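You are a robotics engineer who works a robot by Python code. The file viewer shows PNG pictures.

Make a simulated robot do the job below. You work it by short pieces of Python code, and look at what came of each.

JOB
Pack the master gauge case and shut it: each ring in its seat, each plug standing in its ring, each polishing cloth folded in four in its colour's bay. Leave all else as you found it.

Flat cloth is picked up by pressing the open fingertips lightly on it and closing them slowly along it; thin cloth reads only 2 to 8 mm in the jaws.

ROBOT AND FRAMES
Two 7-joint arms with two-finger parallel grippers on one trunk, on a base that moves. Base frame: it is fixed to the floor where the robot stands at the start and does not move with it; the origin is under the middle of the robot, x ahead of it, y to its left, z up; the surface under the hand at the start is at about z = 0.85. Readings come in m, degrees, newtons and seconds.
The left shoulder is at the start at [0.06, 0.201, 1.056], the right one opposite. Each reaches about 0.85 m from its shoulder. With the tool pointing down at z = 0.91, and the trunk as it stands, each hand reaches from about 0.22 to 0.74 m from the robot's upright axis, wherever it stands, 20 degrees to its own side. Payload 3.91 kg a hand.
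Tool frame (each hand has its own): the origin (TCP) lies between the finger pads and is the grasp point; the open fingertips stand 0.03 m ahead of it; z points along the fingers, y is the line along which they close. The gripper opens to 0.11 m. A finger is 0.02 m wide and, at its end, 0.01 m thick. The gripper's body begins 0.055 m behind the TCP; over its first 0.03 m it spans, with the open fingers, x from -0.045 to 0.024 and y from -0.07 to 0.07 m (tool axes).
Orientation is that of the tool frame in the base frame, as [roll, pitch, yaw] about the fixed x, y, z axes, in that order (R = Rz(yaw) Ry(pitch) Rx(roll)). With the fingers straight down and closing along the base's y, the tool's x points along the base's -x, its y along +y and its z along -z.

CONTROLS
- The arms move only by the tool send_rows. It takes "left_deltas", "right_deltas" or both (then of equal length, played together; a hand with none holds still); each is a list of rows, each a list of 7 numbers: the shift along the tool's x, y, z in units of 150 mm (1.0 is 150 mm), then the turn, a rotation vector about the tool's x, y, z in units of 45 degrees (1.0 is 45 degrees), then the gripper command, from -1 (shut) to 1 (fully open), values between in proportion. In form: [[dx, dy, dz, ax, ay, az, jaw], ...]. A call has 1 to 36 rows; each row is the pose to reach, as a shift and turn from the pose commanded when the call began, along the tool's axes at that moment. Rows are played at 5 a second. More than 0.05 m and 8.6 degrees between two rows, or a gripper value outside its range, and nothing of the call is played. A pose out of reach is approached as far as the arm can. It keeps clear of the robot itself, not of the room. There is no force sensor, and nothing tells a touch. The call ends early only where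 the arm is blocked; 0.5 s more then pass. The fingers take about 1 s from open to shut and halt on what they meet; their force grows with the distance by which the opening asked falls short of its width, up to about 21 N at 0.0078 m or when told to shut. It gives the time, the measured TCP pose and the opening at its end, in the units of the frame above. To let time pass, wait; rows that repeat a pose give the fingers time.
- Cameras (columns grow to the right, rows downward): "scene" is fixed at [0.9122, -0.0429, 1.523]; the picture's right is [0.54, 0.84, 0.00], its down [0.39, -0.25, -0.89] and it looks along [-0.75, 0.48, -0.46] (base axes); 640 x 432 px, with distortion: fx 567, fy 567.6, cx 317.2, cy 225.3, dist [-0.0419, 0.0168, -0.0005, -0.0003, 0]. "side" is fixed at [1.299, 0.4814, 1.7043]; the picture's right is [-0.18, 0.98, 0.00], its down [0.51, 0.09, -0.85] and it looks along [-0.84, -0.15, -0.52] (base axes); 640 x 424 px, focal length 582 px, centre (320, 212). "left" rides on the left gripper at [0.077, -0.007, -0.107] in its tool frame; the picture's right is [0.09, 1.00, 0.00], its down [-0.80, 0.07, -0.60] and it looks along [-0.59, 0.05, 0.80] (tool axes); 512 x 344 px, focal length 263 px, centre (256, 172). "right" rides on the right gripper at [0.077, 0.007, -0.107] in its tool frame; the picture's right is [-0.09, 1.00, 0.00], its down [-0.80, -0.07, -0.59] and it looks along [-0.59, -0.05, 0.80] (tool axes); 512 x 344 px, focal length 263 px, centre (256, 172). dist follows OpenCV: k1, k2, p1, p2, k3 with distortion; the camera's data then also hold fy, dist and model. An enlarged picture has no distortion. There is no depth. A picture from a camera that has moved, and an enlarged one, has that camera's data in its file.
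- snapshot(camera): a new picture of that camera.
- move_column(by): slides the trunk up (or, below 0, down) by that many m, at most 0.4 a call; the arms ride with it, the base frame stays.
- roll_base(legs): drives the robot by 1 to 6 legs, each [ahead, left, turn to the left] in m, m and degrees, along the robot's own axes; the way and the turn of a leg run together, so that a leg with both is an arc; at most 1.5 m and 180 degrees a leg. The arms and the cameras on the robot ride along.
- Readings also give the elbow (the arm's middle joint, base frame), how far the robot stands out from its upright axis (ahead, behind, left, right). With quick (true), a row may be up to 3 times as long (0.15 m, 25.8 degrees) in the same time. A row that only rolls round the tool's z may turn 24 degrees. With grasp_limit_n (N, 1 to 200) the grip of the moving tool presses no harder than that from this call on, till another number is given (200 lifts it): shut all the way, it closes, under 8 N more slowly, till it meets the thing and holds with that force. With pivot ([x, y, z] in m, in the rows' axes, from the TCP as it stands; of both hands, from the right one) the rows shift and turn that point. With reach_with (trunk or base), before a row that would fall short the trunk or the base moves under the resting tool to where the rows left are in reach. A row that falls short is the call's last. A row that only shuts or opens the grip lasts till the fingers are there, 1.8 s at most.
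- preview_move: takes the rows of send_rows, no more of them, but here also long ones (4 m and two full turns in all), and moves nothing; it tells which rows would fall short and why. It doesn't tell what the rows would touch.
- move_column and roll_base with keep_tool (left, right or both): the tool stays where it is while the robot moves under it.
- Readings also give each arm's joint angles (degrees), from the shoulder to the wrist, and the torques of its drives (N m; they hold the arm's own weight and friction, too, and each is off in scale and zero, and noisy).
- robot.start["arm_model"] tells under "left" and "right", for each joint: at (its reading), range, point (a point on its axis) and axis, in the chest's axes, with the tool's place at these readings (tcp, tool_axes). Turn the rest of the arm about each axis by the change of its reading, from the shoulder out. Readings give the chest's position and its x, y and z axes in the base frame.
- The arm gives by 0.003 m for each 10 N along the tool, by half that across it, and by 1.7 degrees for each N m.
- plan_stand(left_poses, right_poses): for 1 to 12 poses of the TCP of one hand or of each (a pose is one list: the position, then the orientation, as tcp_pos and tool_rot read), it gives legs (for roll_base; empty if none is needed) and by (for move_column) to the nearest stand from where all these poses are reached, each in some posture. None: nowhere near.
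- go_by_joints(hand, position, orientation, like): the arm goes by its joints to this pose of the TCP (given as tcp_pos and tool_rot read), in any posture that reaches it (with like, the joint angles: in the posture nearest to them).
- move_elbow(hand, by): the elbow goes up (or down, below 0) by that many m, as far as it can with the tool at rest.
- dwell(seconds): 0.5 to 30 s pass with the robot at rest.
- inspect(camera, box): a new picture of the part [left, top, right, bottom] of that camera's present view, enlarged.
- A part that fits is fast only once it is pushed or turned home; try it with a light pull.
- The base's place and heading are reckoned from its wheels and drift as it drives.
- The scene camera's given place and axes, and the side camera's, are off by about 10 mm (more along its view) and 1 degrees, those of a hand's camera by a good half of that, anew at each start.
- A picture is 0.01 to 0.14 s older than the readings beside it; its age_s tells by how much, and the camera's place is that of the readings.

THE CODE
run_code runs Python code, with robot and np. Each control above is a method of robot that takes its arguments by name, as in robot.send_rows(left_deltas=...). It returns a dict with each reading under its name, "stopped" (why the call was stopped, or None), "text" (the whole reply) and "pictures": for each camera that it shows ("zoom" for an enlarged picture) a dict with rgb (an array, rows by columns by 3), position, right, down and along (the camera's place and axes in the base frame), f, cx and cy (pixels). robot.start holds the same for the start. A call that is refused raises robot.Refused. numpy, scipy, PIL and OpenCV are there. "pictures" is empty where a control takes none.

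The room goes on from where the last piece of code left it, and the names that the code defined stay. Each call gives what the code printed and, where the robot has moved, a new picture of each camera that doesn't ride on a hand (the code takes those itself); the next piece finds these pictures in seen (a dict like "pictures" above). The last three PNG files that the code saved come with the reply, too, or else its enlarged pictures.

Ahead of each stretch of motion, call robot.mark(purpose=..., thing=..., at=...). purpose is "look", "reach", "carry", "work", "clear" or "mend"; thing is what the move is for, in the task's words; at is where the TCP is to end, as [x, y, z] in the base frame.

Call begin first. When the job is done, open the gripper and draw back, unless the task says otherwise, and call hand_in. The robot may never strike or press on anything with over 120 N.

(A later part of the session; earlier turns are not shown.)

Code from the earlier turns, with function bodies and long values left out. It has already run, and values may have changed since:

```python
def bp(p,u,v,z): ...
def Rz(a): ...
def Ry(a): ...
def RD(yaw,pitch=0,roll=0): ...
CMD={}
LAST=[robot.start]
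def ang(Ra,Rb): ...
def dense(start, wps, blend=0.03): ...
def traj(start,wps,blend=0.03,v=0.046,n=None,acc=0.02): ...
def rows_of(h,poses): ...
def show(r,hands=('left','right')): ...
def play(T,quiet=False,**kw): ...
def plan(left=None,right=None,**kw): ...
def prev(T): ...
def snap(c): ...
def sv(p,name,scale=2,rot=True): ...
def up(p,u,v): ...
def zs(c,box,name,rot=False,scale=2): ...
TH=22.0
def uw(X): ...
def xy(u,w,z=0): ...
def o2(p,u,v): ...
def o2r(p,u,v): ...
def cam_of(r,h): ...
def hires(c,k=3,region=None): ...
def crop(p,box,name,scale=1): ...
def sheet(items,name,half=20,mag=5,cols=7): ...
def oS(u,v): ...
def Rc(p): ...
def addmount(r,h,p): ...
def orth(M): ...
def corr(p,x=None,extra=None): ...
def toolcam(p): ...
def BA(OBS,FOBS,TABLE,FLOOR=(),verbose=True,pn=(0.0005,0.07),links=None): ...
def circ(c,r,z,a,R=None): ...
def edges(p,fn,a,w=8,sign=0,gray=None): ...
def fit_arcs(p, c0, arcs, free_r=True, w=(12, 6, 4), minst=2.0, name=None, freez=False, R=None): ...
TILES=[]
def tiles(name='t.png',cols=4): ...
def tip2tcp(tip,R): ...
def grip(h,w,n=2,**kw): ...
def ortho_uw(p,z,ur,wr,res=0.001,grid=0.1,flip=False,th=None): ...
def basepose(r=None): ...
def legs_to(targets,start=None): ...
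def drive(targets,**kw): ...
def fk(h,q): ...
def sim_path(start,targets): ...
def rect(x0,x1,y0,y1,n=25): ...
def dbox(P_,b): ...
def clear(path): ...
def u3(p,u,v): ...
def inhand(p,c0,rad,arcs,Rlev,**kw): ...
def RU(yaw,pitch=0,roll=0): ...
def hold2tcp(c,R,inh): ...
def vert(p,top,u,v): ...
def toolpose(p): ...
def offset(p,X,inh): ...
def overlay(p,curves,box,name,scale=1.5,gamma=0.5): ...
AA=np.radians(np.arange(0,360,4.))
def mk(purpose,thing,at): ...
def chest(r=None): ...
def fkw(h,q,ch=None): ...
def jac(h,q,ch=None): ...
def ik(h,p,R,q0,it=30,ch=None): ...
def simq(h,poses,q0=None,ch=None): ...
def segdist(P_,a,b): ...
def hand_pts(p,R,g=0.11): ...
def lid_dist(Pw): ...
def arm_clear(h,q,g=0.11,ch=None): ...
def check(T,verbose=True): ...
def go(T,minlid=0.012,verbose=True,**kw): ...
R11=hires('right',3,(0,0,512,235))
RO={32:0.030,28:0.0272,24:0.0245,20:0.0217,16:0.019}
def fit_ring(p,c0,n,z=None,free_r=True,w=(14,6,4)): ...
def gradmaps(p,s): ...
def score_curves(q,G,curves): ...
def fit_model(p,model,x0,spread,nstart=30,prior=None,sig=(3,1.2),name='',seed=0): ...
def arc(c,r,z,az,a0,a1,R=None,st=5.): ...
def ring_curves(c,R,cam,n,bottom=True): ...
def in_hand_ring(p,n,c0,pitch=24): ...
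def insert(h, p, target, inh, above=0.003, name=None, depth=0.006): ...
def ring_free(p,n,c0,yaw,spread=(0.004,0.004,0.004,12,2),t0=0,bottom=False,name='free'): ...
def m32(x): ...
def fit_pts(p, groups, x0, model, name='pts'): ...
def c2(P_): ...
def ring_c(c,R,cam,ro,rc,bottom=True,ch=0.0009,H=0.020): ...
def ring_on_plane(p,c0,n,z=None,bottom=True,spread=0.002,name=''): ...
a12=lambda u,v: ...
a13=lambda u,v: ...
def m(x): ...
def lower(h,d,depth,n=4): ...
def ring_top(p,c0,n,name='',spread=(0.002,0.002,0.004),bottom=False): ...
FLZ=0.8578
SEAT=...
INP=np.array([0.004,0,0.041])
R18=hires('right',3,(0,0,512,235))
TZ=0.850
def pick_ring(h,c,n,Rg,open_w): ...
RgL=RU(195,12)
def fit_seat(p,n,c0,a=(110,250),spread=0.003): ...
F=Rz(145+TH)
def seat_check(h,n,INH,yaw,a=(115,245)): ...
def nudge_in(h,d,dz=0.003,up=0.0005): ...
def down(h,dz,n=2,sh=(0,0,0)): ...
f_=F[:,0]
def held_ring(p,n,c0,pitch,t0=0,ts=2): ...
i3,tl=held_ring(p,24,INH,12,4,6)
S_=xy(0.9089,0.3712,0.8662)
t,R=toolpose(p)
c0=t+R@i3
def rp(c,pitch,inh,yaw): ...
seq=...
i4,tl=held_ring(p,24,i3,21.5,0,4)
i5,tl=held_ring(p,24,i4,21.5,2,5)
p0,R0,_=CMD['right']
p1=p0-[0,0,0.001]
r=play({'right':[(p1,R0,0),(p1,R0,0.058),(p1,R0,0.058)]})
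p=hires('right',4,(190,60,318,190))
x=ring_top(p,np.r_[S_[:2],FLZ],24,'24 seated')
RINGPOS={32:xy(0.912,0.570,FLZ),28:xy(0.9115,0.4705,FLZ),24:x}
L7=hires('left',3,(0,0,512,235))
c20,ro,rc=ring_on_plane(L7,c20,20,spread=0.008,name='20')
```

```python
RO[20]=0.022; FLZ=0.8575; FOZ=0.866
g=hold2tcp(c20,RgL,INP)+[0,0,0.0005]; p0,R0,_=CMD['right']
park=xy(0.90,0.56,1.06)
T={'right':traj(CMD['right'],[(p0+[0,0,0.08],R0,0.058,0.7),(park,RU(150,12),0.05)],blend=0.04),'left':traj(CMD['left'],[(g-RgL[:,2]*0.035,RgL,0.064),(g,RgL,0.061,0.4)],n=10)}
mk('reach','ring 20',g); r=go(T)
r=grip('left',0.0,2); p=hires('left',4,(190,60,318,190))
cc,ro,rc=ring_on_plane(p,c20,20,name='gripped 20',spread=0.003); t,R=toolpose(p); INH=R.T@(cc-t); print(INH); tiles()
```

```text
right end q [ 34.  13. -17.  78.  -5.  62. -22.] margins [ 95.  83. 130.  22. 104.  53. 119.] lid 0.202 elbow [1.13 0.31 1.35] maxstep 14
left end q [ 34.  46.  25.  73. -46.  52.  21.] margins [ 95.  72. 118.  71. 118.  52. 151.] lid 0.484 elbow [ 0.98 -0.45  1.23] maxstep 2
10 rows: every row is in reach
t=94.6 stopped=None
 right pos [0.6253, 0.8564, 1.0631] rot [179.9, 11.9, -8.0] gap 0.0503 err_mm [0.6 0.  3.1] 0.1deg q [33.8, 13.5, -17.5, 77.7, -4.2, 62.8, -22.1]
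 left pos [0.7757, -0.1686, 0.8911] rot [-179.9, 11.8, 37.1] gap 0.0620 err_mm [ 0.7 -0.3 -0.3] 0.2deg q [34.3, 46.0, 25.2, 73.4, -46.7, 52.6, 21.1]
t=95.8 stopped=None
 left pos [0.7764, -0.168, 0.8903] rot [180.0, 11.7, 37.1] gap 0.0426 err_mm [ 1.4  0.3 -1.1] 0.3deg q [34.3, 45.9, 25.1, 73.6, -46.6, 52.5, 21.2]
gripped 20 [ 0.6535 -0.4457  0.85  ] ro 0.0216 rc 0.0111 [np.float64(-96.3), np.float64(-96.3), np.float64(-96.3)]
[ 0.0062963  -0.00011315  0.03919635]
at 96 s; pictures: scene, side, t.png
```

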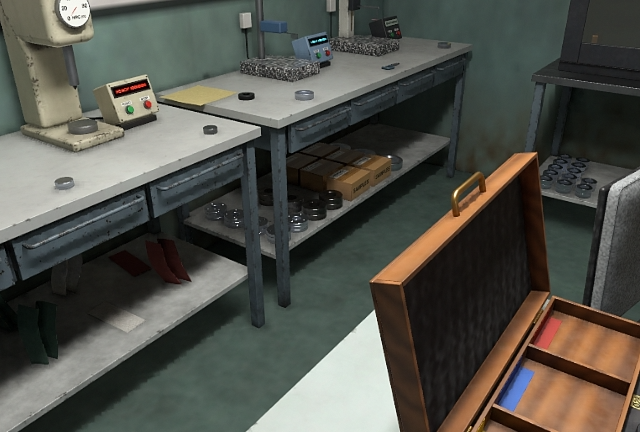

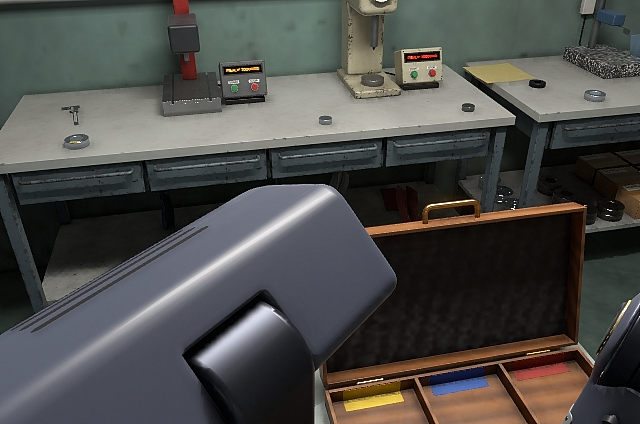

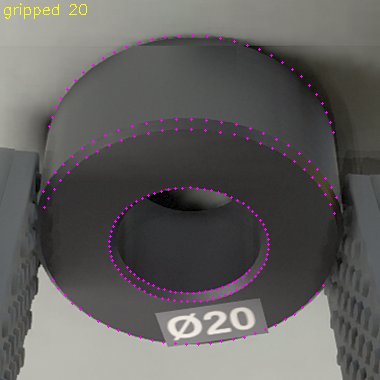

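```python
RO.update({20:0.0219,24:0.0247})
x=ring_top(p,cc,20,'by size',bottom=True); INH=R.T@(x-t); print(INH); TILES.clear()
SEAT[20]=xy(0.909,0.271,FOZ); SEAT[16]=xy(0.908,0.1715,FOZ)
TILT=6; Rs=RU(135,12-TILT); hv=hold2tcp(SEAT[20]+[0,0,0.014],Rs,INH); g=CMD['left'][0]
T=plan(left=[(g+[0,0,0.03],RgL,0,0.6),(g+xy(0.02,0.02,0.10),RgL,0),(hv+xy(0,-0.02,0.075),Rs,0),(hv,Rs,0,0.6)],blend=0.04)
mk('carry','ring 20',hv-[0,0,0.022]); r=go(T)
def hover_look(h,n,INH,yaw,pitch0=12):
    p=hires(h,4,(130,20,390,190)); i2,tl=held_ring(p,n,INH,pitch0); s,rs=fit_seat(p,n,SEAT[n],(100,260),0.004); t,R=toolpose(p); d=offset(p,s,i2)
    Rr=R@RD(0,pitch0).T@Ry(tl); print('offset fwd,left,up',(Rz(yaw+TH).T@d*1000).round(1),'ring axis',(Rz(yaw+TH).T@Rr[:,2]).round(3))
    overlay(p,[(circ(s,rs,0,AA),(0,255,0)),(circ(t+R@i2,RO[n]-0.0009,0.02,AA,Rr),(255,0,255)),(circ(t+R@i2,RO[n],0.0009,AA,Rr),(255,0,0))],(600,120,1500,800),'a.png',1.4,0.6); TILES.clear()
    return p,i2,tl,s,rs,d
p,i2,tl,s,rs,d=hover_look('left',20,INH,135)
```

```text
by size bottom at [ 0.652  -0.4462  0.8484] [np.float64(-97.0), np.float64(-97.0), np.float64(-97.0)]
[ 5.10884646e-03 -2.58309483e-05  4.10512084e-02]
left end q [-44.  79.  39.  57. -54.  73.  41.] margins [ 85.  39. 106.  51. 110.  38. 122.] lid 0.165 elbow [ 0.95 -0.05  1.19] maxstep 8
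23 rows: every row is in reach
t=101.5 stopped=None
 left pos [0.7395, 0.5938, 0.9207] rot [-179.9, 6.1, -22.9] gap 0.0426 err_mm [-1.1  1.7 -0.7] 0.2deg q [-44.1, 79.0, 39.1, 57.1, -53.7, 72.7, 41.4]
in hand [0.0048 0.     0.0414] tilt -0.6 [np.float64(-130.7), np.float64(-130.7), np.float64(-130.7)]
seat 20 [0.9081 0.2704 0.866 ] r 0.0228 [np.float64(-25.2), np.float64(-25.2), np.float64(-25.2)]
offset fwd,left,up [ -1.6   2.7 -13.1] ring axis [0.094 0.002 0.996]
at 102 s; pictures: scene, side, a.png
```

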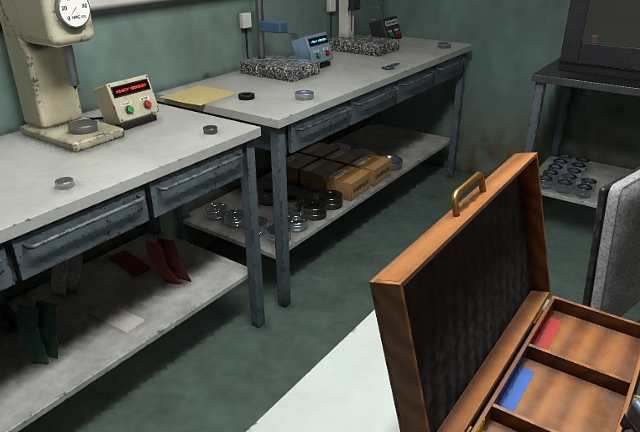

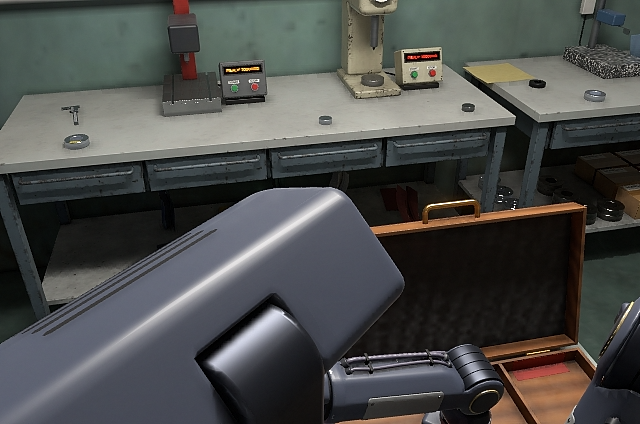

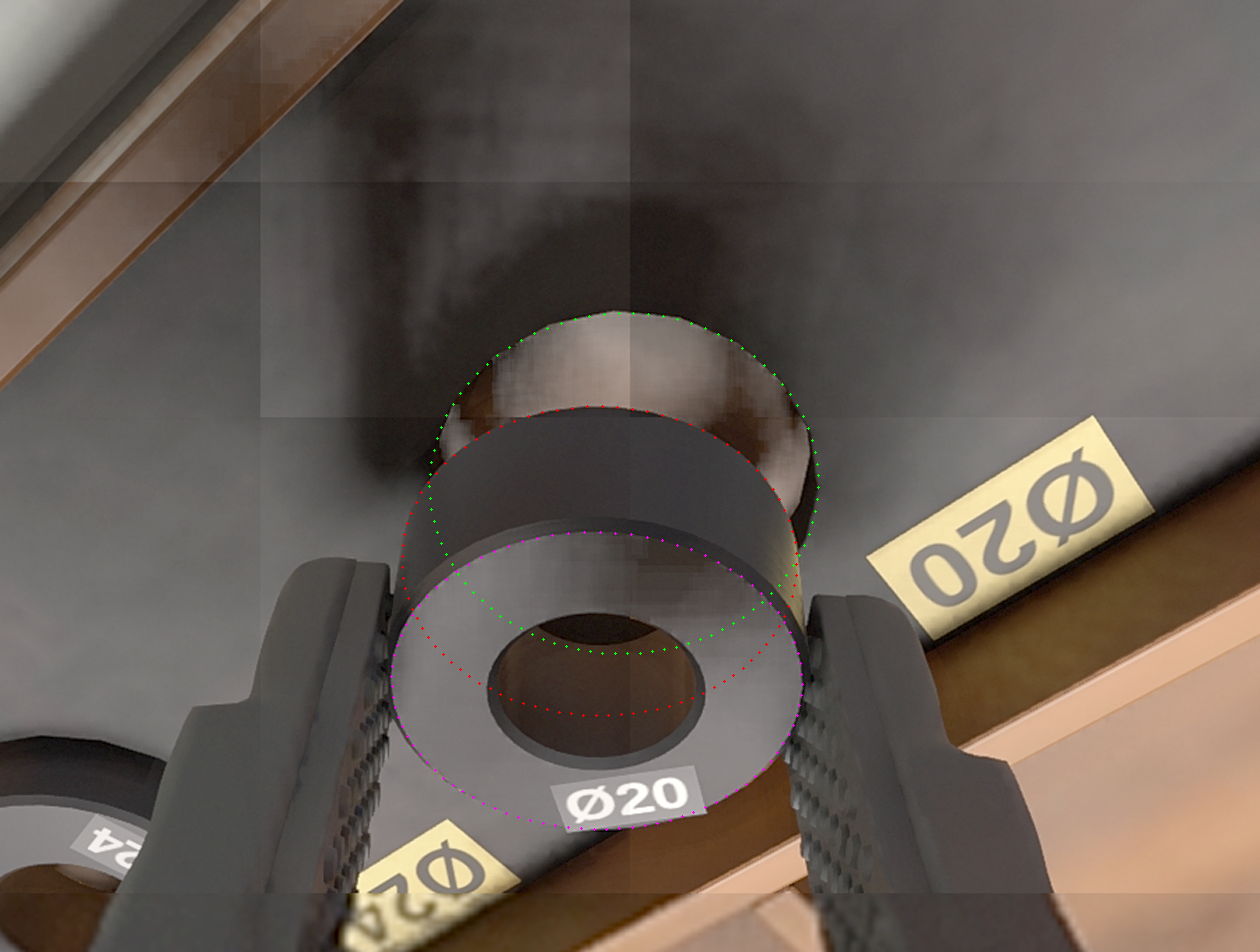

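```python
def dip(h,p,n,s,inh,yaw):
    F=Rz(yaw+TH); p0,R0,gw=CMD[h]; tgt=s+F@[-0.0015,0,0.0012]
    a=hold2tcp(tgt,R0,inh); b=p0+offset(p,tgt,inh); m=0.6*a+0.4*b
    r=play({h:[(p0+(m-p0)*np.array([fx,fx,fz]),R0,gw) for fx,fz in ((0.7,0.35),(1,0.7),(1,0.92),(1,1))]})
    SEAT[n]=s; p=hires(h,4,(190,55,318,141)); s2,rs=fit_seat(p,n,s,(110,250),0.0015); t,R=toolpose(p); d=F.T@offset(p,s2,inh); print('offset fwd,left,up',(d*1000).round(1))
    overlay(p,[(circ(s2,rs,0,AA),(0,255,0)),(circ(t+R@inh,RO[n],0.0009,AA,R@RD(0,12).T),(255,0,0))],(760,220,1272,564),'a.png',2.4,0.5); return p,s2,d
INH=i2; p,s2,d=dip('left',p,20,s,INH,135)
```

```text
t=102.7 stopped=None
 left pos [0.7411, 0.5902, 0.9093] rot [-179.9, 6.0, -22.9] gap 0.0426 err_mm [-0.8  0.6  0.2] 0.1deg q [-43.4, 79.3, 38.4, 59.0, -54.1, 70.9, 42.2]
seat 20 [0.9078 0.2687 0.866 ] r 0.0224 [np.float64(-21.7), np.float64(-21.7), np.float64(-21.7)]
offset fwd,left,up [ 1.  -0.1 -0.7]
at 103 s; pictures: scene, side, a.png
```

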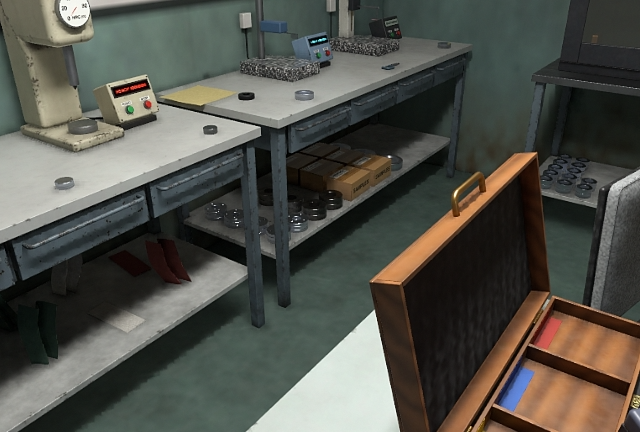

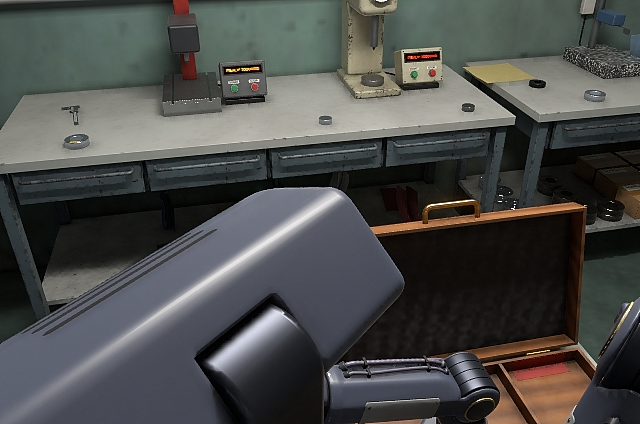

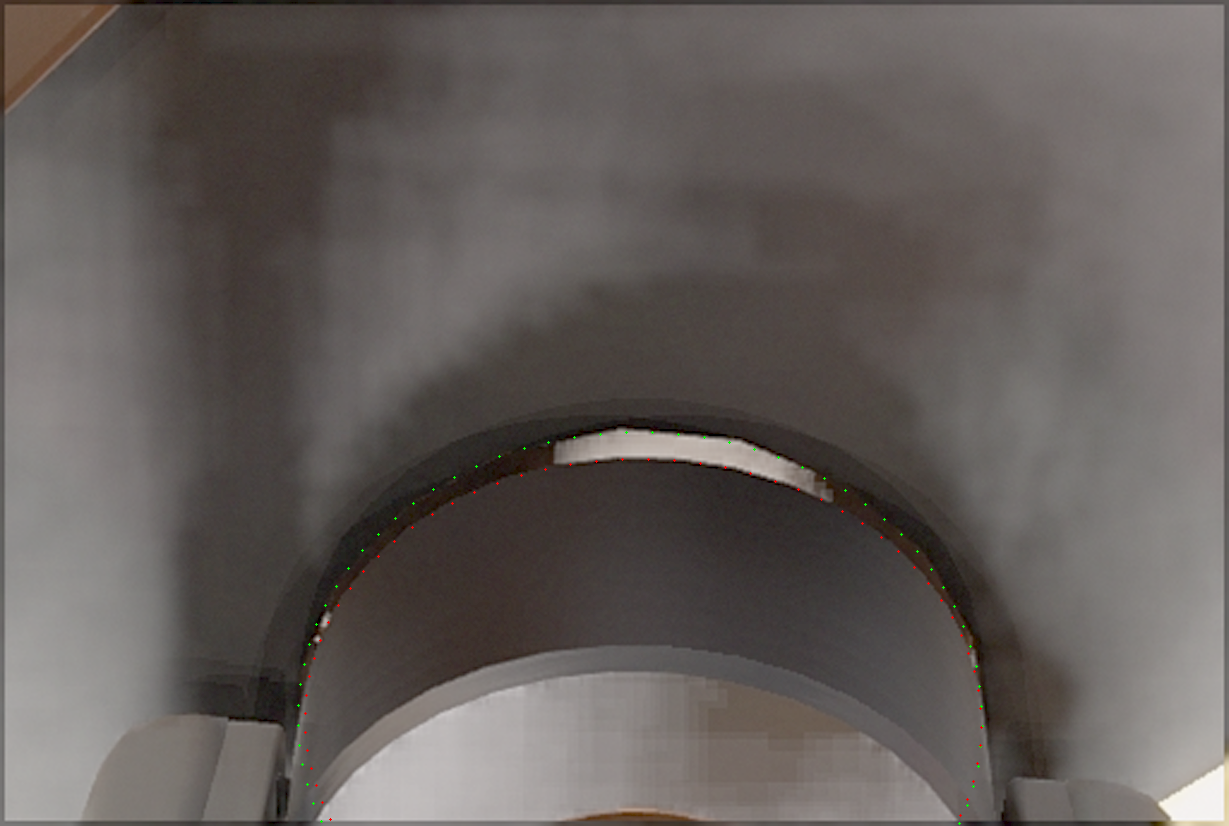

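```python
def slide_in(h,n,d,inh,yaw,pitch0,tilt):
    F=Rz(yaw+TH); p0,R0,gw=CMD[h]; c0=p0+R0@inh; seq=[]
    for f,z,k in ((0.4,0.0001,0),(1.1,-0.0005,0.25),(1.1,-0.0018,0.65),(0.7,-0.0036,0.92),(0.3,-0.0058,1.0)):
        R=RU(yaw,pitch0+tilt*k); seq.append((hold2tcp(c0+F@[d[0]+f*0.001,d[1],d[2]+z],R,inh),R,gw))
    r=play({h:seq}); print(r[h+'_joint torques'])
    p=hires(h,4,(190,60,318,190)); i5,tl=held_ring(p,n,inh,pitch0+tilt,1,4); print('offset',(F.T@offset(p,SEAT[n],i5)*1000).round(1)); tiles(); return p,i5,tl
print(r['left_joint torques'])
p,i5,tl=slide_in('left',20,d,INH,135,6,5.4)
```

```text
[-3.99, -14.13, 5.29, -3.64, -0.11, -0.13, -0.03]
t=104.0 stopped=None
 left pos [0.7444, 0.5894, 0.9021] rot [-180.0, 11.3, -22.9] gap 0.0426 err_mm [ 0.   0.7 -0.4] 0.1deg q [-42.9, 76.9, 36.6, 65.9, -57.6, 63.6, 47.2]
[-3.97, -13.64, 5.47, -3.26, -0.25, -0.3, 0.01]
in hand [ 0.005  -0.      0.0412] tilt 0.2 [np.float64(-125.8), np.float64(-125.8), np.float64(-125.8)]
offset [0.2 0.2 5.4]
at 104 s; pictures: scene, side, t.png
```

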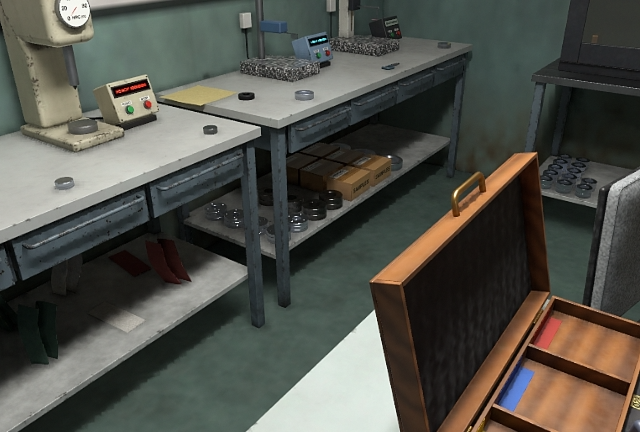

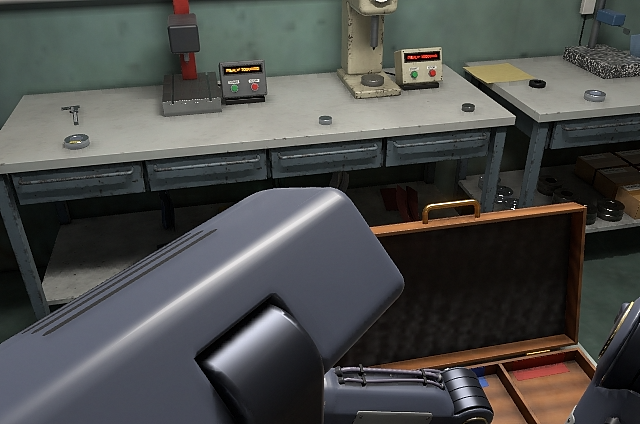

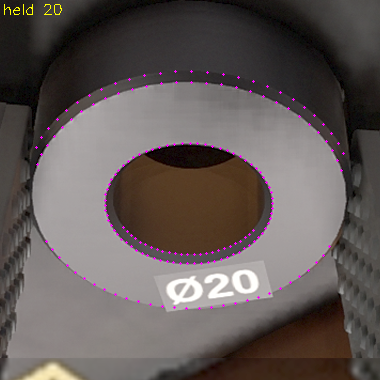

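```python
def set_release(h,n,dz,w):
    p0,R0,gw=CMD[h]; p1=p0-[0,0,dz]; mk('clear','ring %d'%n,p1+[0,0,0.08])
    r=play({h:[(p0-[0,0,dz*0.6],R0,gw),(p1,R0,gw),(p1,R0,w),(p1,R0,w)]})
    p=hires(h,4,(190,60,318,190)); x=ring_top(p,np.r_[SEAT[n][:2],FLZ],n,'%d seated'%n); RINGPOS[n]=x; return p
set_release('left',20,0.003,0.053)
c16=bp(corr(L7),1536-1240,1032-673,TZ+0.02); c16[2]=TZ; print(uw(c16))
p0,R0,_=CMD['left']; RgL=RU(186,12); g=hold2tcp(c16,RgL,INP); pre=g-RgL[:,2]*0.09
mk('reach','ring 16',g)
r=go(plan(left=[(p0+[0,0,0.08],R0,0.053,0.7),(xy(0.72,-0.18,1.02),RU(175,12),0.058),(pre,RgL,0.06)],blend=0.06))
L8=hires('left',3,(0,0,512,235)); sv(L8,'l.png',1)
c16,ro,rc=ring_on_plane(L8,c16,16,spread=0.006,name='16'); tiles()
```

```text
t=105.3 stopped=None
 left pos [0.7441, 0.5895, 0.9006] rot [-179.9, 11.3, -22.9] gap 0.0528 err_mm [-0.3  0.8  1.1] 0.2deg q [-42.9, 77.1, 36.5, 65.9, -57.6, 63.4, 47.2]
20 seated bottom at [0.9075 0.2698 0.8561] [np.float64(-122.1), np.float64(-122.1), np.float64(-122.1)]
[ 0.5644 -0.3097  0.85  ]
left end q [ 16.  51.  29.  58. -47.  69.  22.] margins [ 86.  42. 108.  56. 107.  46. 121.] lid 0.155 elbow [ 0.93 -0.38  1.23] maxstep 9
19 rows: every row is in reach
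t=109.6 stopped=None
 left pos [0.6616, -0.0654, 0.9771] rot [180.0, 11.9, 27.9] gap 0.0594 err_mm [ 1.7 -0.6 -1.9] 0.1deg q [15.6, 50.1, 28.4, 58.8, -46.7, 68.5, 22.0]
16 [ 0.566  -0.3072  0.85  ] ro 0.0189 rc 0.0090 [np.float64(-111.0), np.float64(-111.0), np.float64(-111.0)]
at 110 s; pictures: scene, side, l.png, t.png
```

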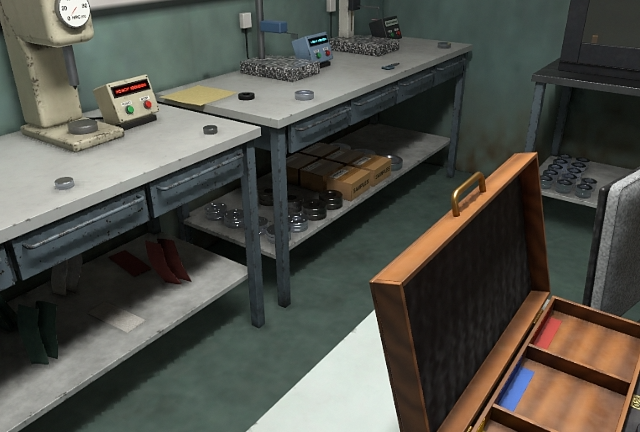

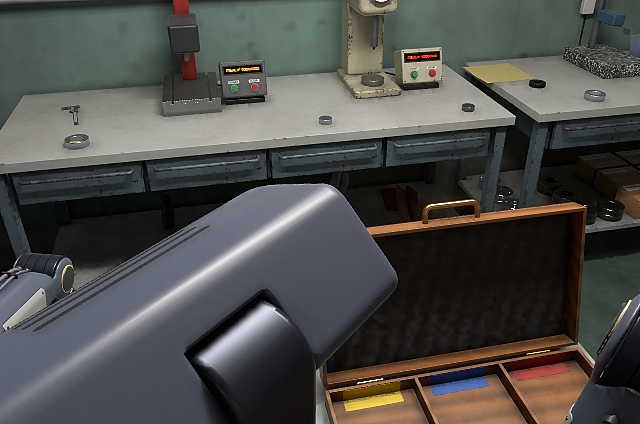

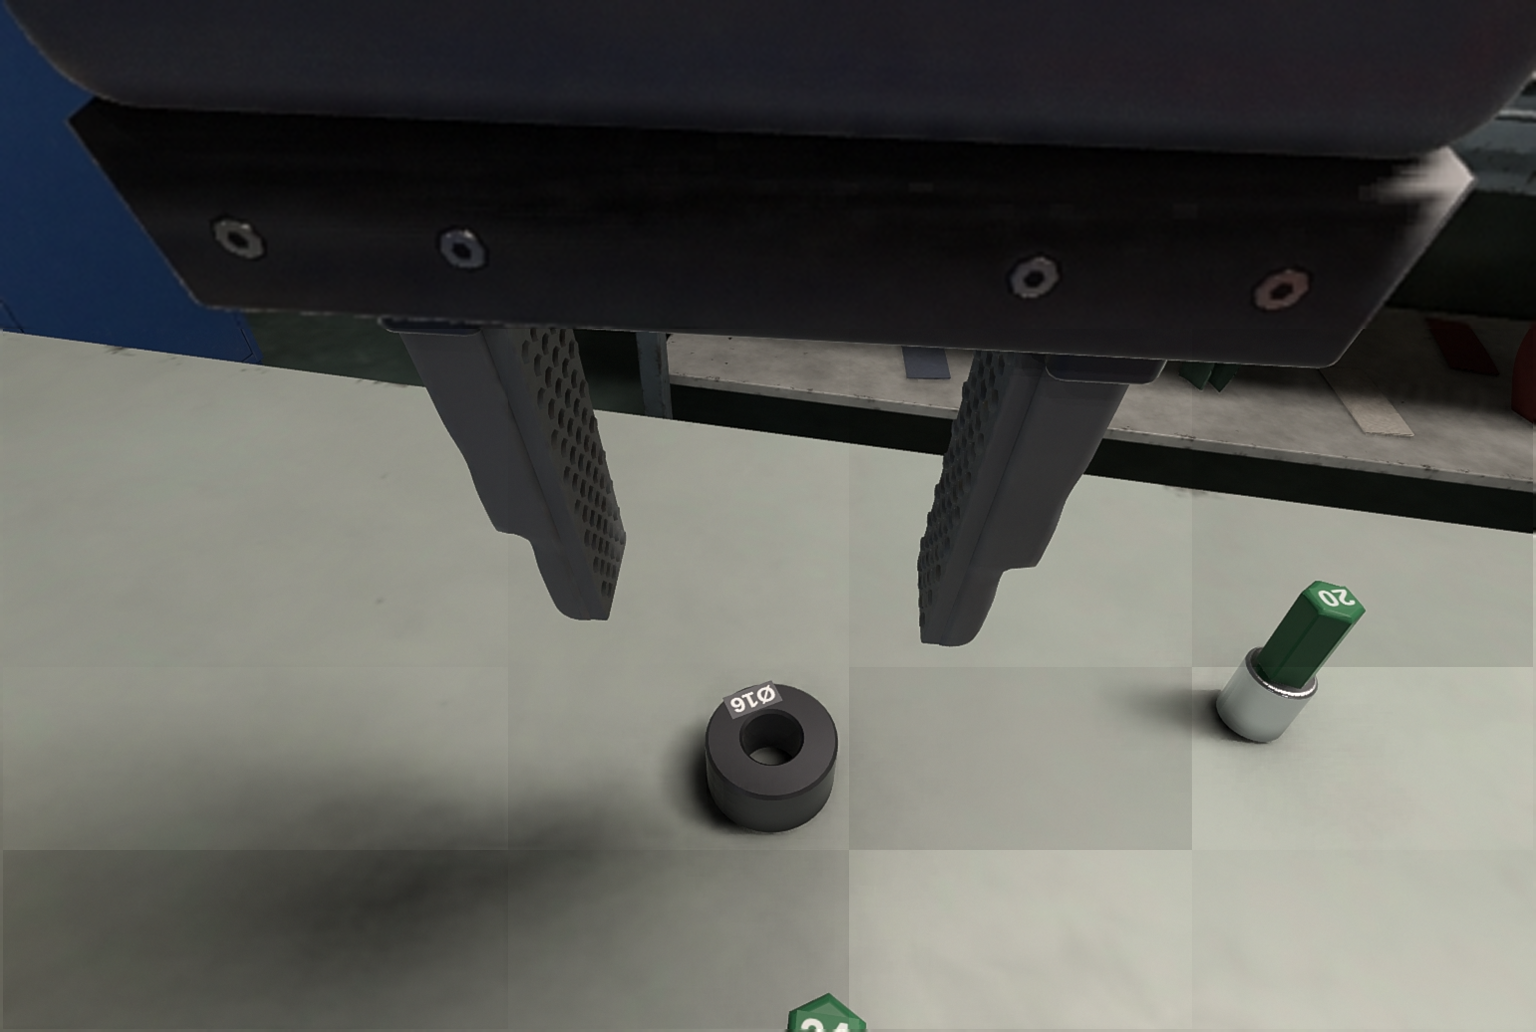

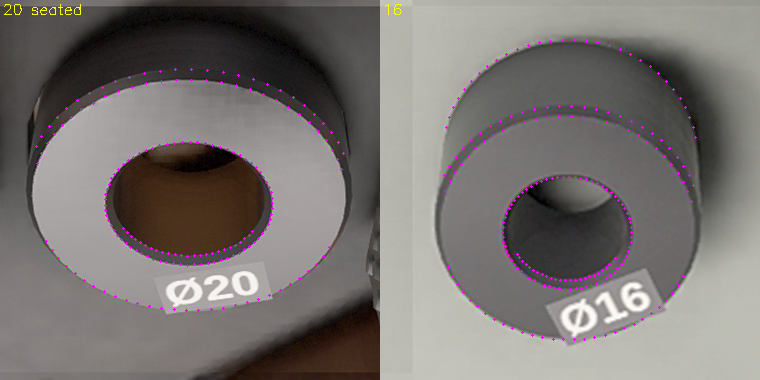

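```python
RO[16]=0.0191
g,INH,Rp,Hp=pick_ring('left',c16,16,RgL,0.058); tiles()
assert 0.034<LAST[0]['left_finger_gap']<0.041
SEAT[16]=xy(0.9068,0.170,FOZ)
Rs=RU(135,12-TILT); hv=hold2tcp(SEAT[16]+[0,0,0.014],Rs,INH)
T=plan(left=[(g+[0,0,0.03],RgL,0,0.6),(g+xy(0.0,0.0,0.12),RgL,0),(hv+xy(0,-0.02,0.085),Rs,0),(hv,Rs,0,0.6)],blend=0.035)
mk('carry','ring 16',hv-[0,0,0.022]); r=go(T)
p,i2,tl,s,rs,d=hover_look('left',16,INH,135)
```

```text
t=111.7 stopped=None
 left pos [0.643, -0.0707, 0.8915] rot [-179.6, 12.0, 28.0] gap 0.0554 err_mm [-1.  -0.1  0.1] 0.4deg q [17.1, 59.5, 26.9, 56.5, -50.2, 61.1, 22.9]
t=113.0 stopped=None
 left pos [0.6436, -0.0708, 0.8921] rot [-179.9, 11.9, 27.9] gap 0.0376 err_mm [-0.4 -0.2  0.7] 0.2deg q [17.0, 59.5, 26.8, 56.6, -50.2, 61.2, 22.9]
gripped 16 [ 0.5675 -0.3067  0.85  ] ro 0.0188 rc 0.0092 [np.float64(-91.3), np.float64(-91.3), np.float64(-91.3)]
on plane [ 0.0056 -0.      0.0407]
by size bottom at [ 0.5658 -0.3069  0.8483] [np.float64(-92.5), np.float64(-92.5), np.float64(-92.5)]
by size [0.0043 0.0001 0.0427] tilt of hand [-179.8    11.87   27.87]
left end q [-33.  65.  37.  84. -54.  64.  46.] margins [ 96.  53. 105.  50. 110.  41. 126.] lid 0.154 elbow [ 0.93 -0.13  1.24] maxstep 9
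20 rows: every row is in reach
t=117.5 stopped=None
 left pos [0.7762, 0.4971, 0.9225] rot [180.0, 5.9, -23.1] gap 0.0376 err_mm [-1.1 -0.2 -0.5] 0.1deg q [-32.4, 65.5, 37.8, 83.8, -54.3, 63.7, 46.3]
in hand [0.0041 0.0001 0.0429] tilt -0.5 [np.float64(-134.0), np.float64(-134.0), np.float64(-134.0)]
seat 16 [0.9059 0.1708 0.866 ] r 0.0194 [np.float64(-27.2), np.float64(-27.2), np.float64(-26.5)]
offset fwd,left,up [ -0.5   0.5 -13.1] ring axis [0.098 0.001 0.995]
at 117 s; pictures: scene, side, t.png, a.png
```

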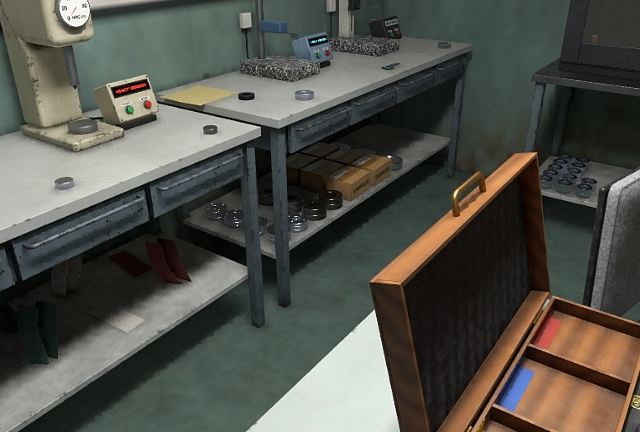

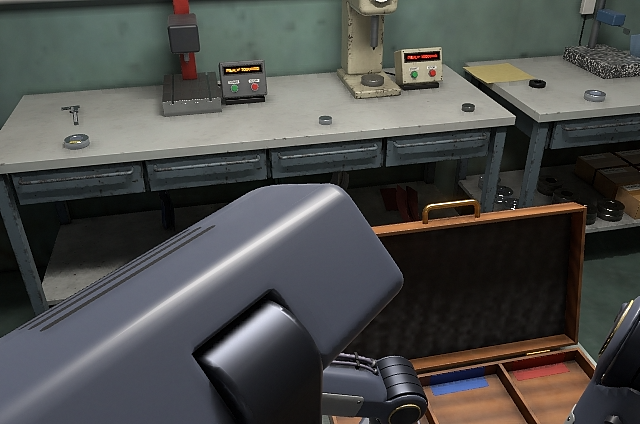

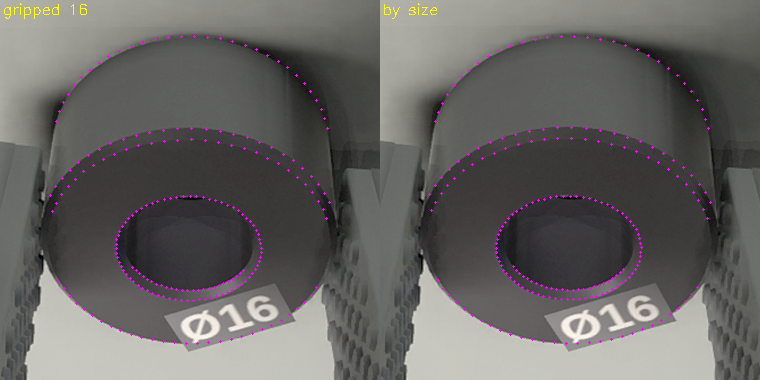

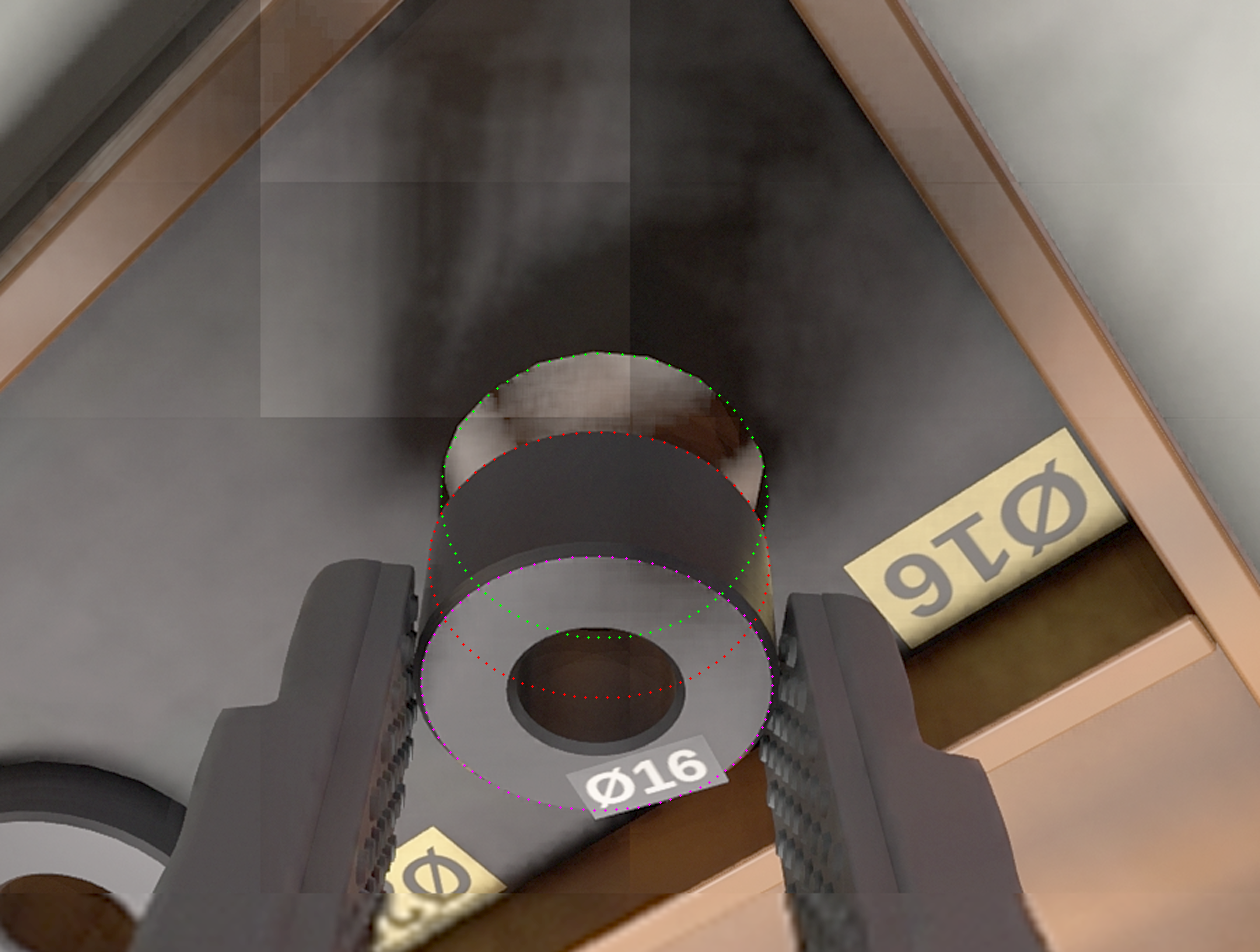

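```python
FOZ=0.865; s,rs=fit_seat(p,16,s,(100,260),0.002)
INH=i2; p,s2,d=dip('left',p,16,s,INH,135); print(r['left_joint torques'])
```

```text
seat 16 [0.9053 0.1713 0.865 ] r 0.0196 [np.float64(-27.5), np.float64(-26.6), np.float64(-26.4)]
t=119.2 stopped=None
 left pos [0.7778, 0.4961, 0.9093] rot [180.0, 5.9, -23.0] gap 0.0376 err_mm [ 0.3 -0.8 -0.3] 0.1deg q [-32.3, 66.4, 36.8, 84.6, -55.1, 62.0, 47.0]
seat 16 [0.9056 0.1718 0.865 ] r 0.0201 [np.float64(-23.4), np.float64(-23.4), np.float64(-23.4)]
offset fwd,left,up [ 3.  -0.5 -1.5]
[-4.44, -11.82, 5.67, -3.04, -0.17, -0.14, 0.02]
at 119 s; pictures: scene, side, a.png
```

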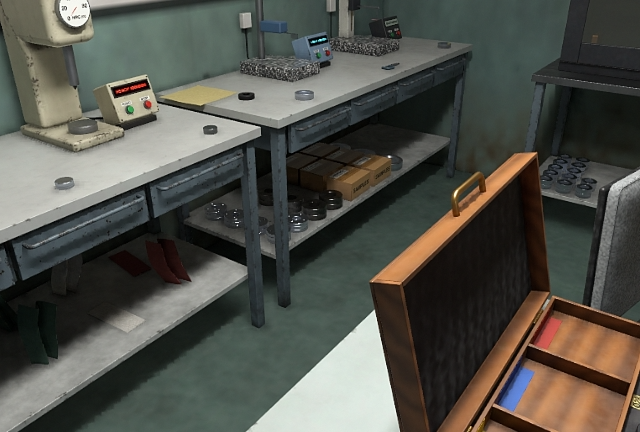

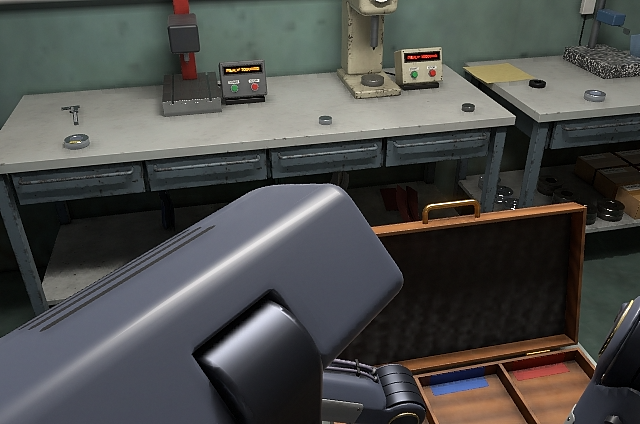

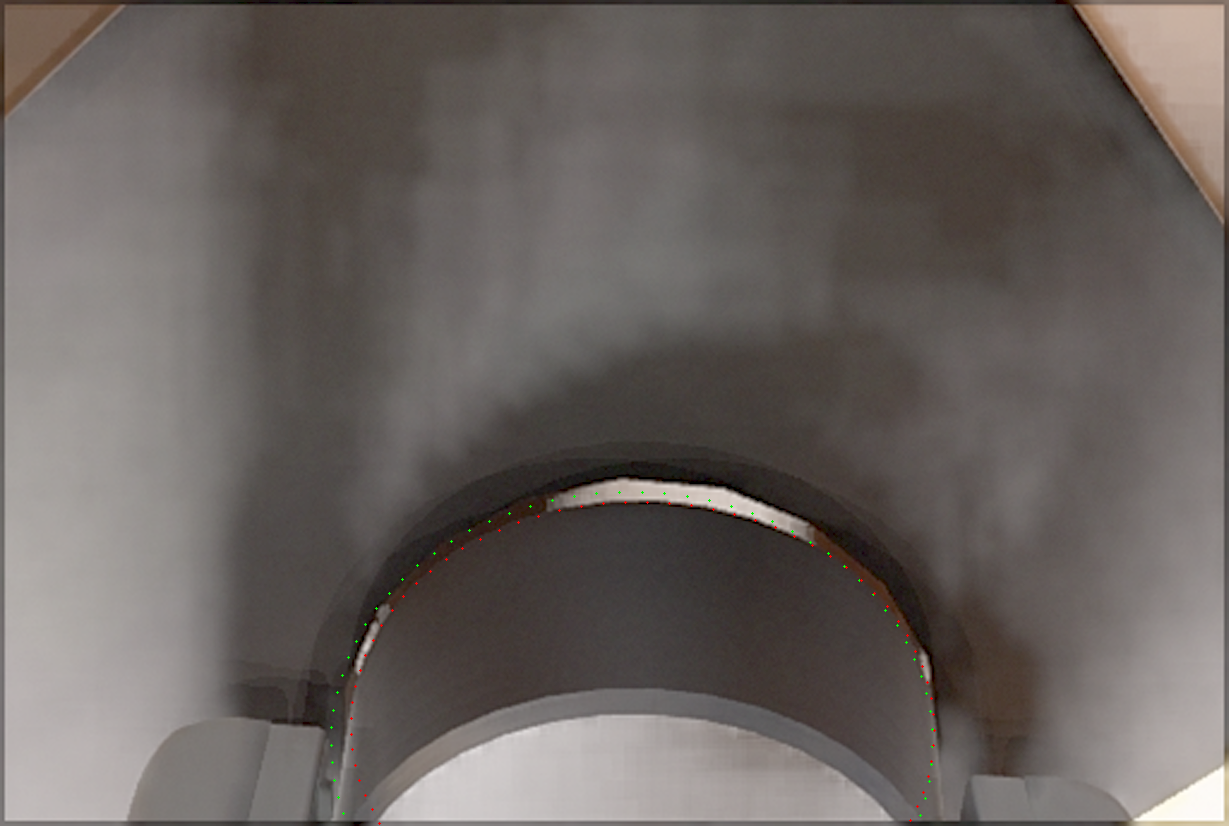

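```python
p,i5,tl=slide_in('left',16,np.array([0.0018,0.0001,-0.0013]),INH,135,6,5.5)
```

```text
t=120.9 stopped=None
 left pos [0.7793, 0.4968, 0.9022] rot [-180.0, 11.5, -23.0] gap 0.0376 err_mm [-0.1  0.8 -0. ] 0.0deg q [-32.7, 64.4, 34.6, 90.2, -60.1, 54.3, 52.6]
[-4.8, -11.37, 5.58, -3.28, -0.25, -0.14, 0.0]
in hand [0.0042 0.     0.0427] tilt 0.1 [np.float64(-133.6), np.float64(-133.6), np.float64(-133.6)]
offset [-0.6 -0.7  8. ]
at 121 s; pictures: scene, side, t.png
```

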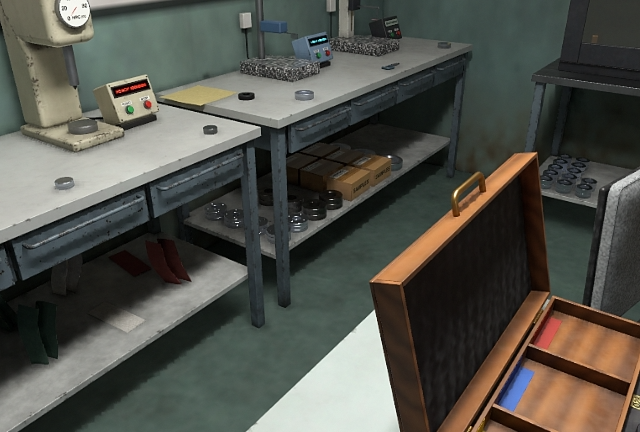

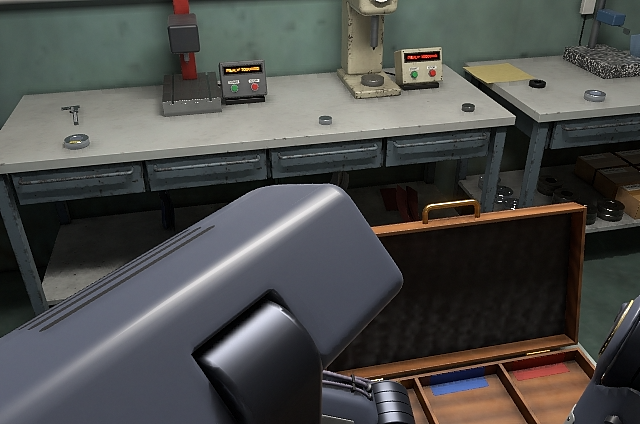

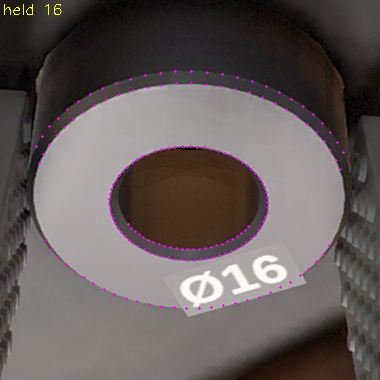

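```python
set_release('left',16,0.001,0.047); TILES.clear()
def seg(a,b,n=8): return a+np.linspace(0.08,0.92,n)[:,None]*(b-a)
def plug_c(c,R,cam,phi,rb,rh=0.0078,hb=0.022,H=0.057,ch=0.001,top=True,base=True):
    d=R.T@(c-cam); az=np.arctan2(d[1],d[0]); L=[]
    a=np.radians(phi+30+60*np.arange(7))   # phi: normal of a flat
    V=lambda r,z: circ(c,r,z,a,R)
    if top:
        v=V(rh-ch,H); L+=[seg(v[i],v[i+1],5) for i in range(6)]
        v=V(rh,H-ch); vb=V(rh,hb)
        vis=[np.cos(np.radians(phi+60*(i+1))-az)<0 for i in range(6)]
        L+=[seg(v[i],v[i+1],5) for i in range(6) if vis[i]]
    v=V(rh,H-ch); vb=V(rh,hb); vis=[np.cos(np.radians(phi+60*(i+1))-az)<0 for i in range(6)]
    L+=[seg(v[i],vb[i],10) for i in range(6) if vis[i] or vis[i-1]]
    L+=[seg(vb[i],vb[i+1],5) for i in range(6) if vis[i]]
    if base:
        L+=[arc(c,rb-ch,hb,az,60,300,R,8),arc(c,rb,hb-ch,az,95,265,R,8),arc(c,rb,ch,az,100,260,R,8)]
        for sg in (1,-1):
            aa=np.array([az+sg*np.radians(93)]); L.append(seg(circ(c,rb,ch,aa,R)[0],circ(c,rb,hb-ch,aa,R)[0],10))
    return L
def top0(p,u,v):
    c=bp(corr(p),u,v,TZ+0.057); c[2]=TZ; return c
PL={}
for n,p,uv in ((32,R18,(1536-1298,1032-855)),(24,L7,(1536-1448,1032-872)),(16,L7,(1536-462,1032-890)),(20,L8,(1536-1335,1032-598)),(20,R11,(1536-255,1032-684))):
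    c=top0(p,*uv); cam=corr(p)['position']; z0=TZ-(0.0012 if p['cam']=='left' else 0)
    x,s=fit_model(p,lambda x:plug_c(np.array([x[0],x[1],z0]),np.eye(3),cam,x[2],x[3],x[4],x[5],x[6]),[c[0],c[1],0,n/2000-0.0003,0.0078,0.022,0.057],[0.002,0.002,30,0.0006,0.0008,0.002,0.002],nstart=50,name=str(n),sig=(3,1.2))
    PL[n]=(np.array([x[0],x[1],TZ]),(x[2]-TH)%60); print(n,uw(PL[n][0]),'phi %.0f'%PL[n][1],x[3:].round(4),s[:3])
tiles()
```

```text
t=121.9 stopped=None
 left pos [0.779, 0.497, 0.9004] rot [-180.0, 11.5, -23.0] gap 0.0466 err_mm [-0.4  1.  -0.8] 0.0deg q [-32.7, 64.5, 34.5, 90.2, -60.1, 54.3, 52.5]
16 seated bottom at [0.9046 0.1709 0.8546] [np.float64(-130.3), np.float64(-130.3), np.float64(-130.3)]
32 [ 0.6857 -0.0434  0.85  ] phi 24 [0.0158 0.0078 0.0241 0.0566] [np.float64(-88.6), np.float64(-88.6), np.float64(-88.6)]
24 [ 0.6444 -0.285   0.85  ] phi 34 [0.0119 0.008  0.0245 0.0563] [np.float64(-94.3), np.float64(-94.3), np.float64(-94.3)]
16 [ 0.7258 -0.4952  0.85  ] phi 54 [0.008  0.0082 0.0228 0.0539] [np.float64(-81.3), np.float64(-81.3), np.float64(-80.9)]
20 [ 0.5152 -0.1597  0.85  ] phi 54 [0.0097 0.008  0.0252 0.0561] [np.float64(-104.4), np.float64(-104.3), np.float64(-104.0)]
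20 [ 0.514  -0.1633  0.85  ] phi 48 [0.0101 0.0079 0.0252 0.0566] [np.float64(-89.7), np.float64(-89.7), np.float64(-89.7)]
at 122 s; pictures: scene, side, t.png
```

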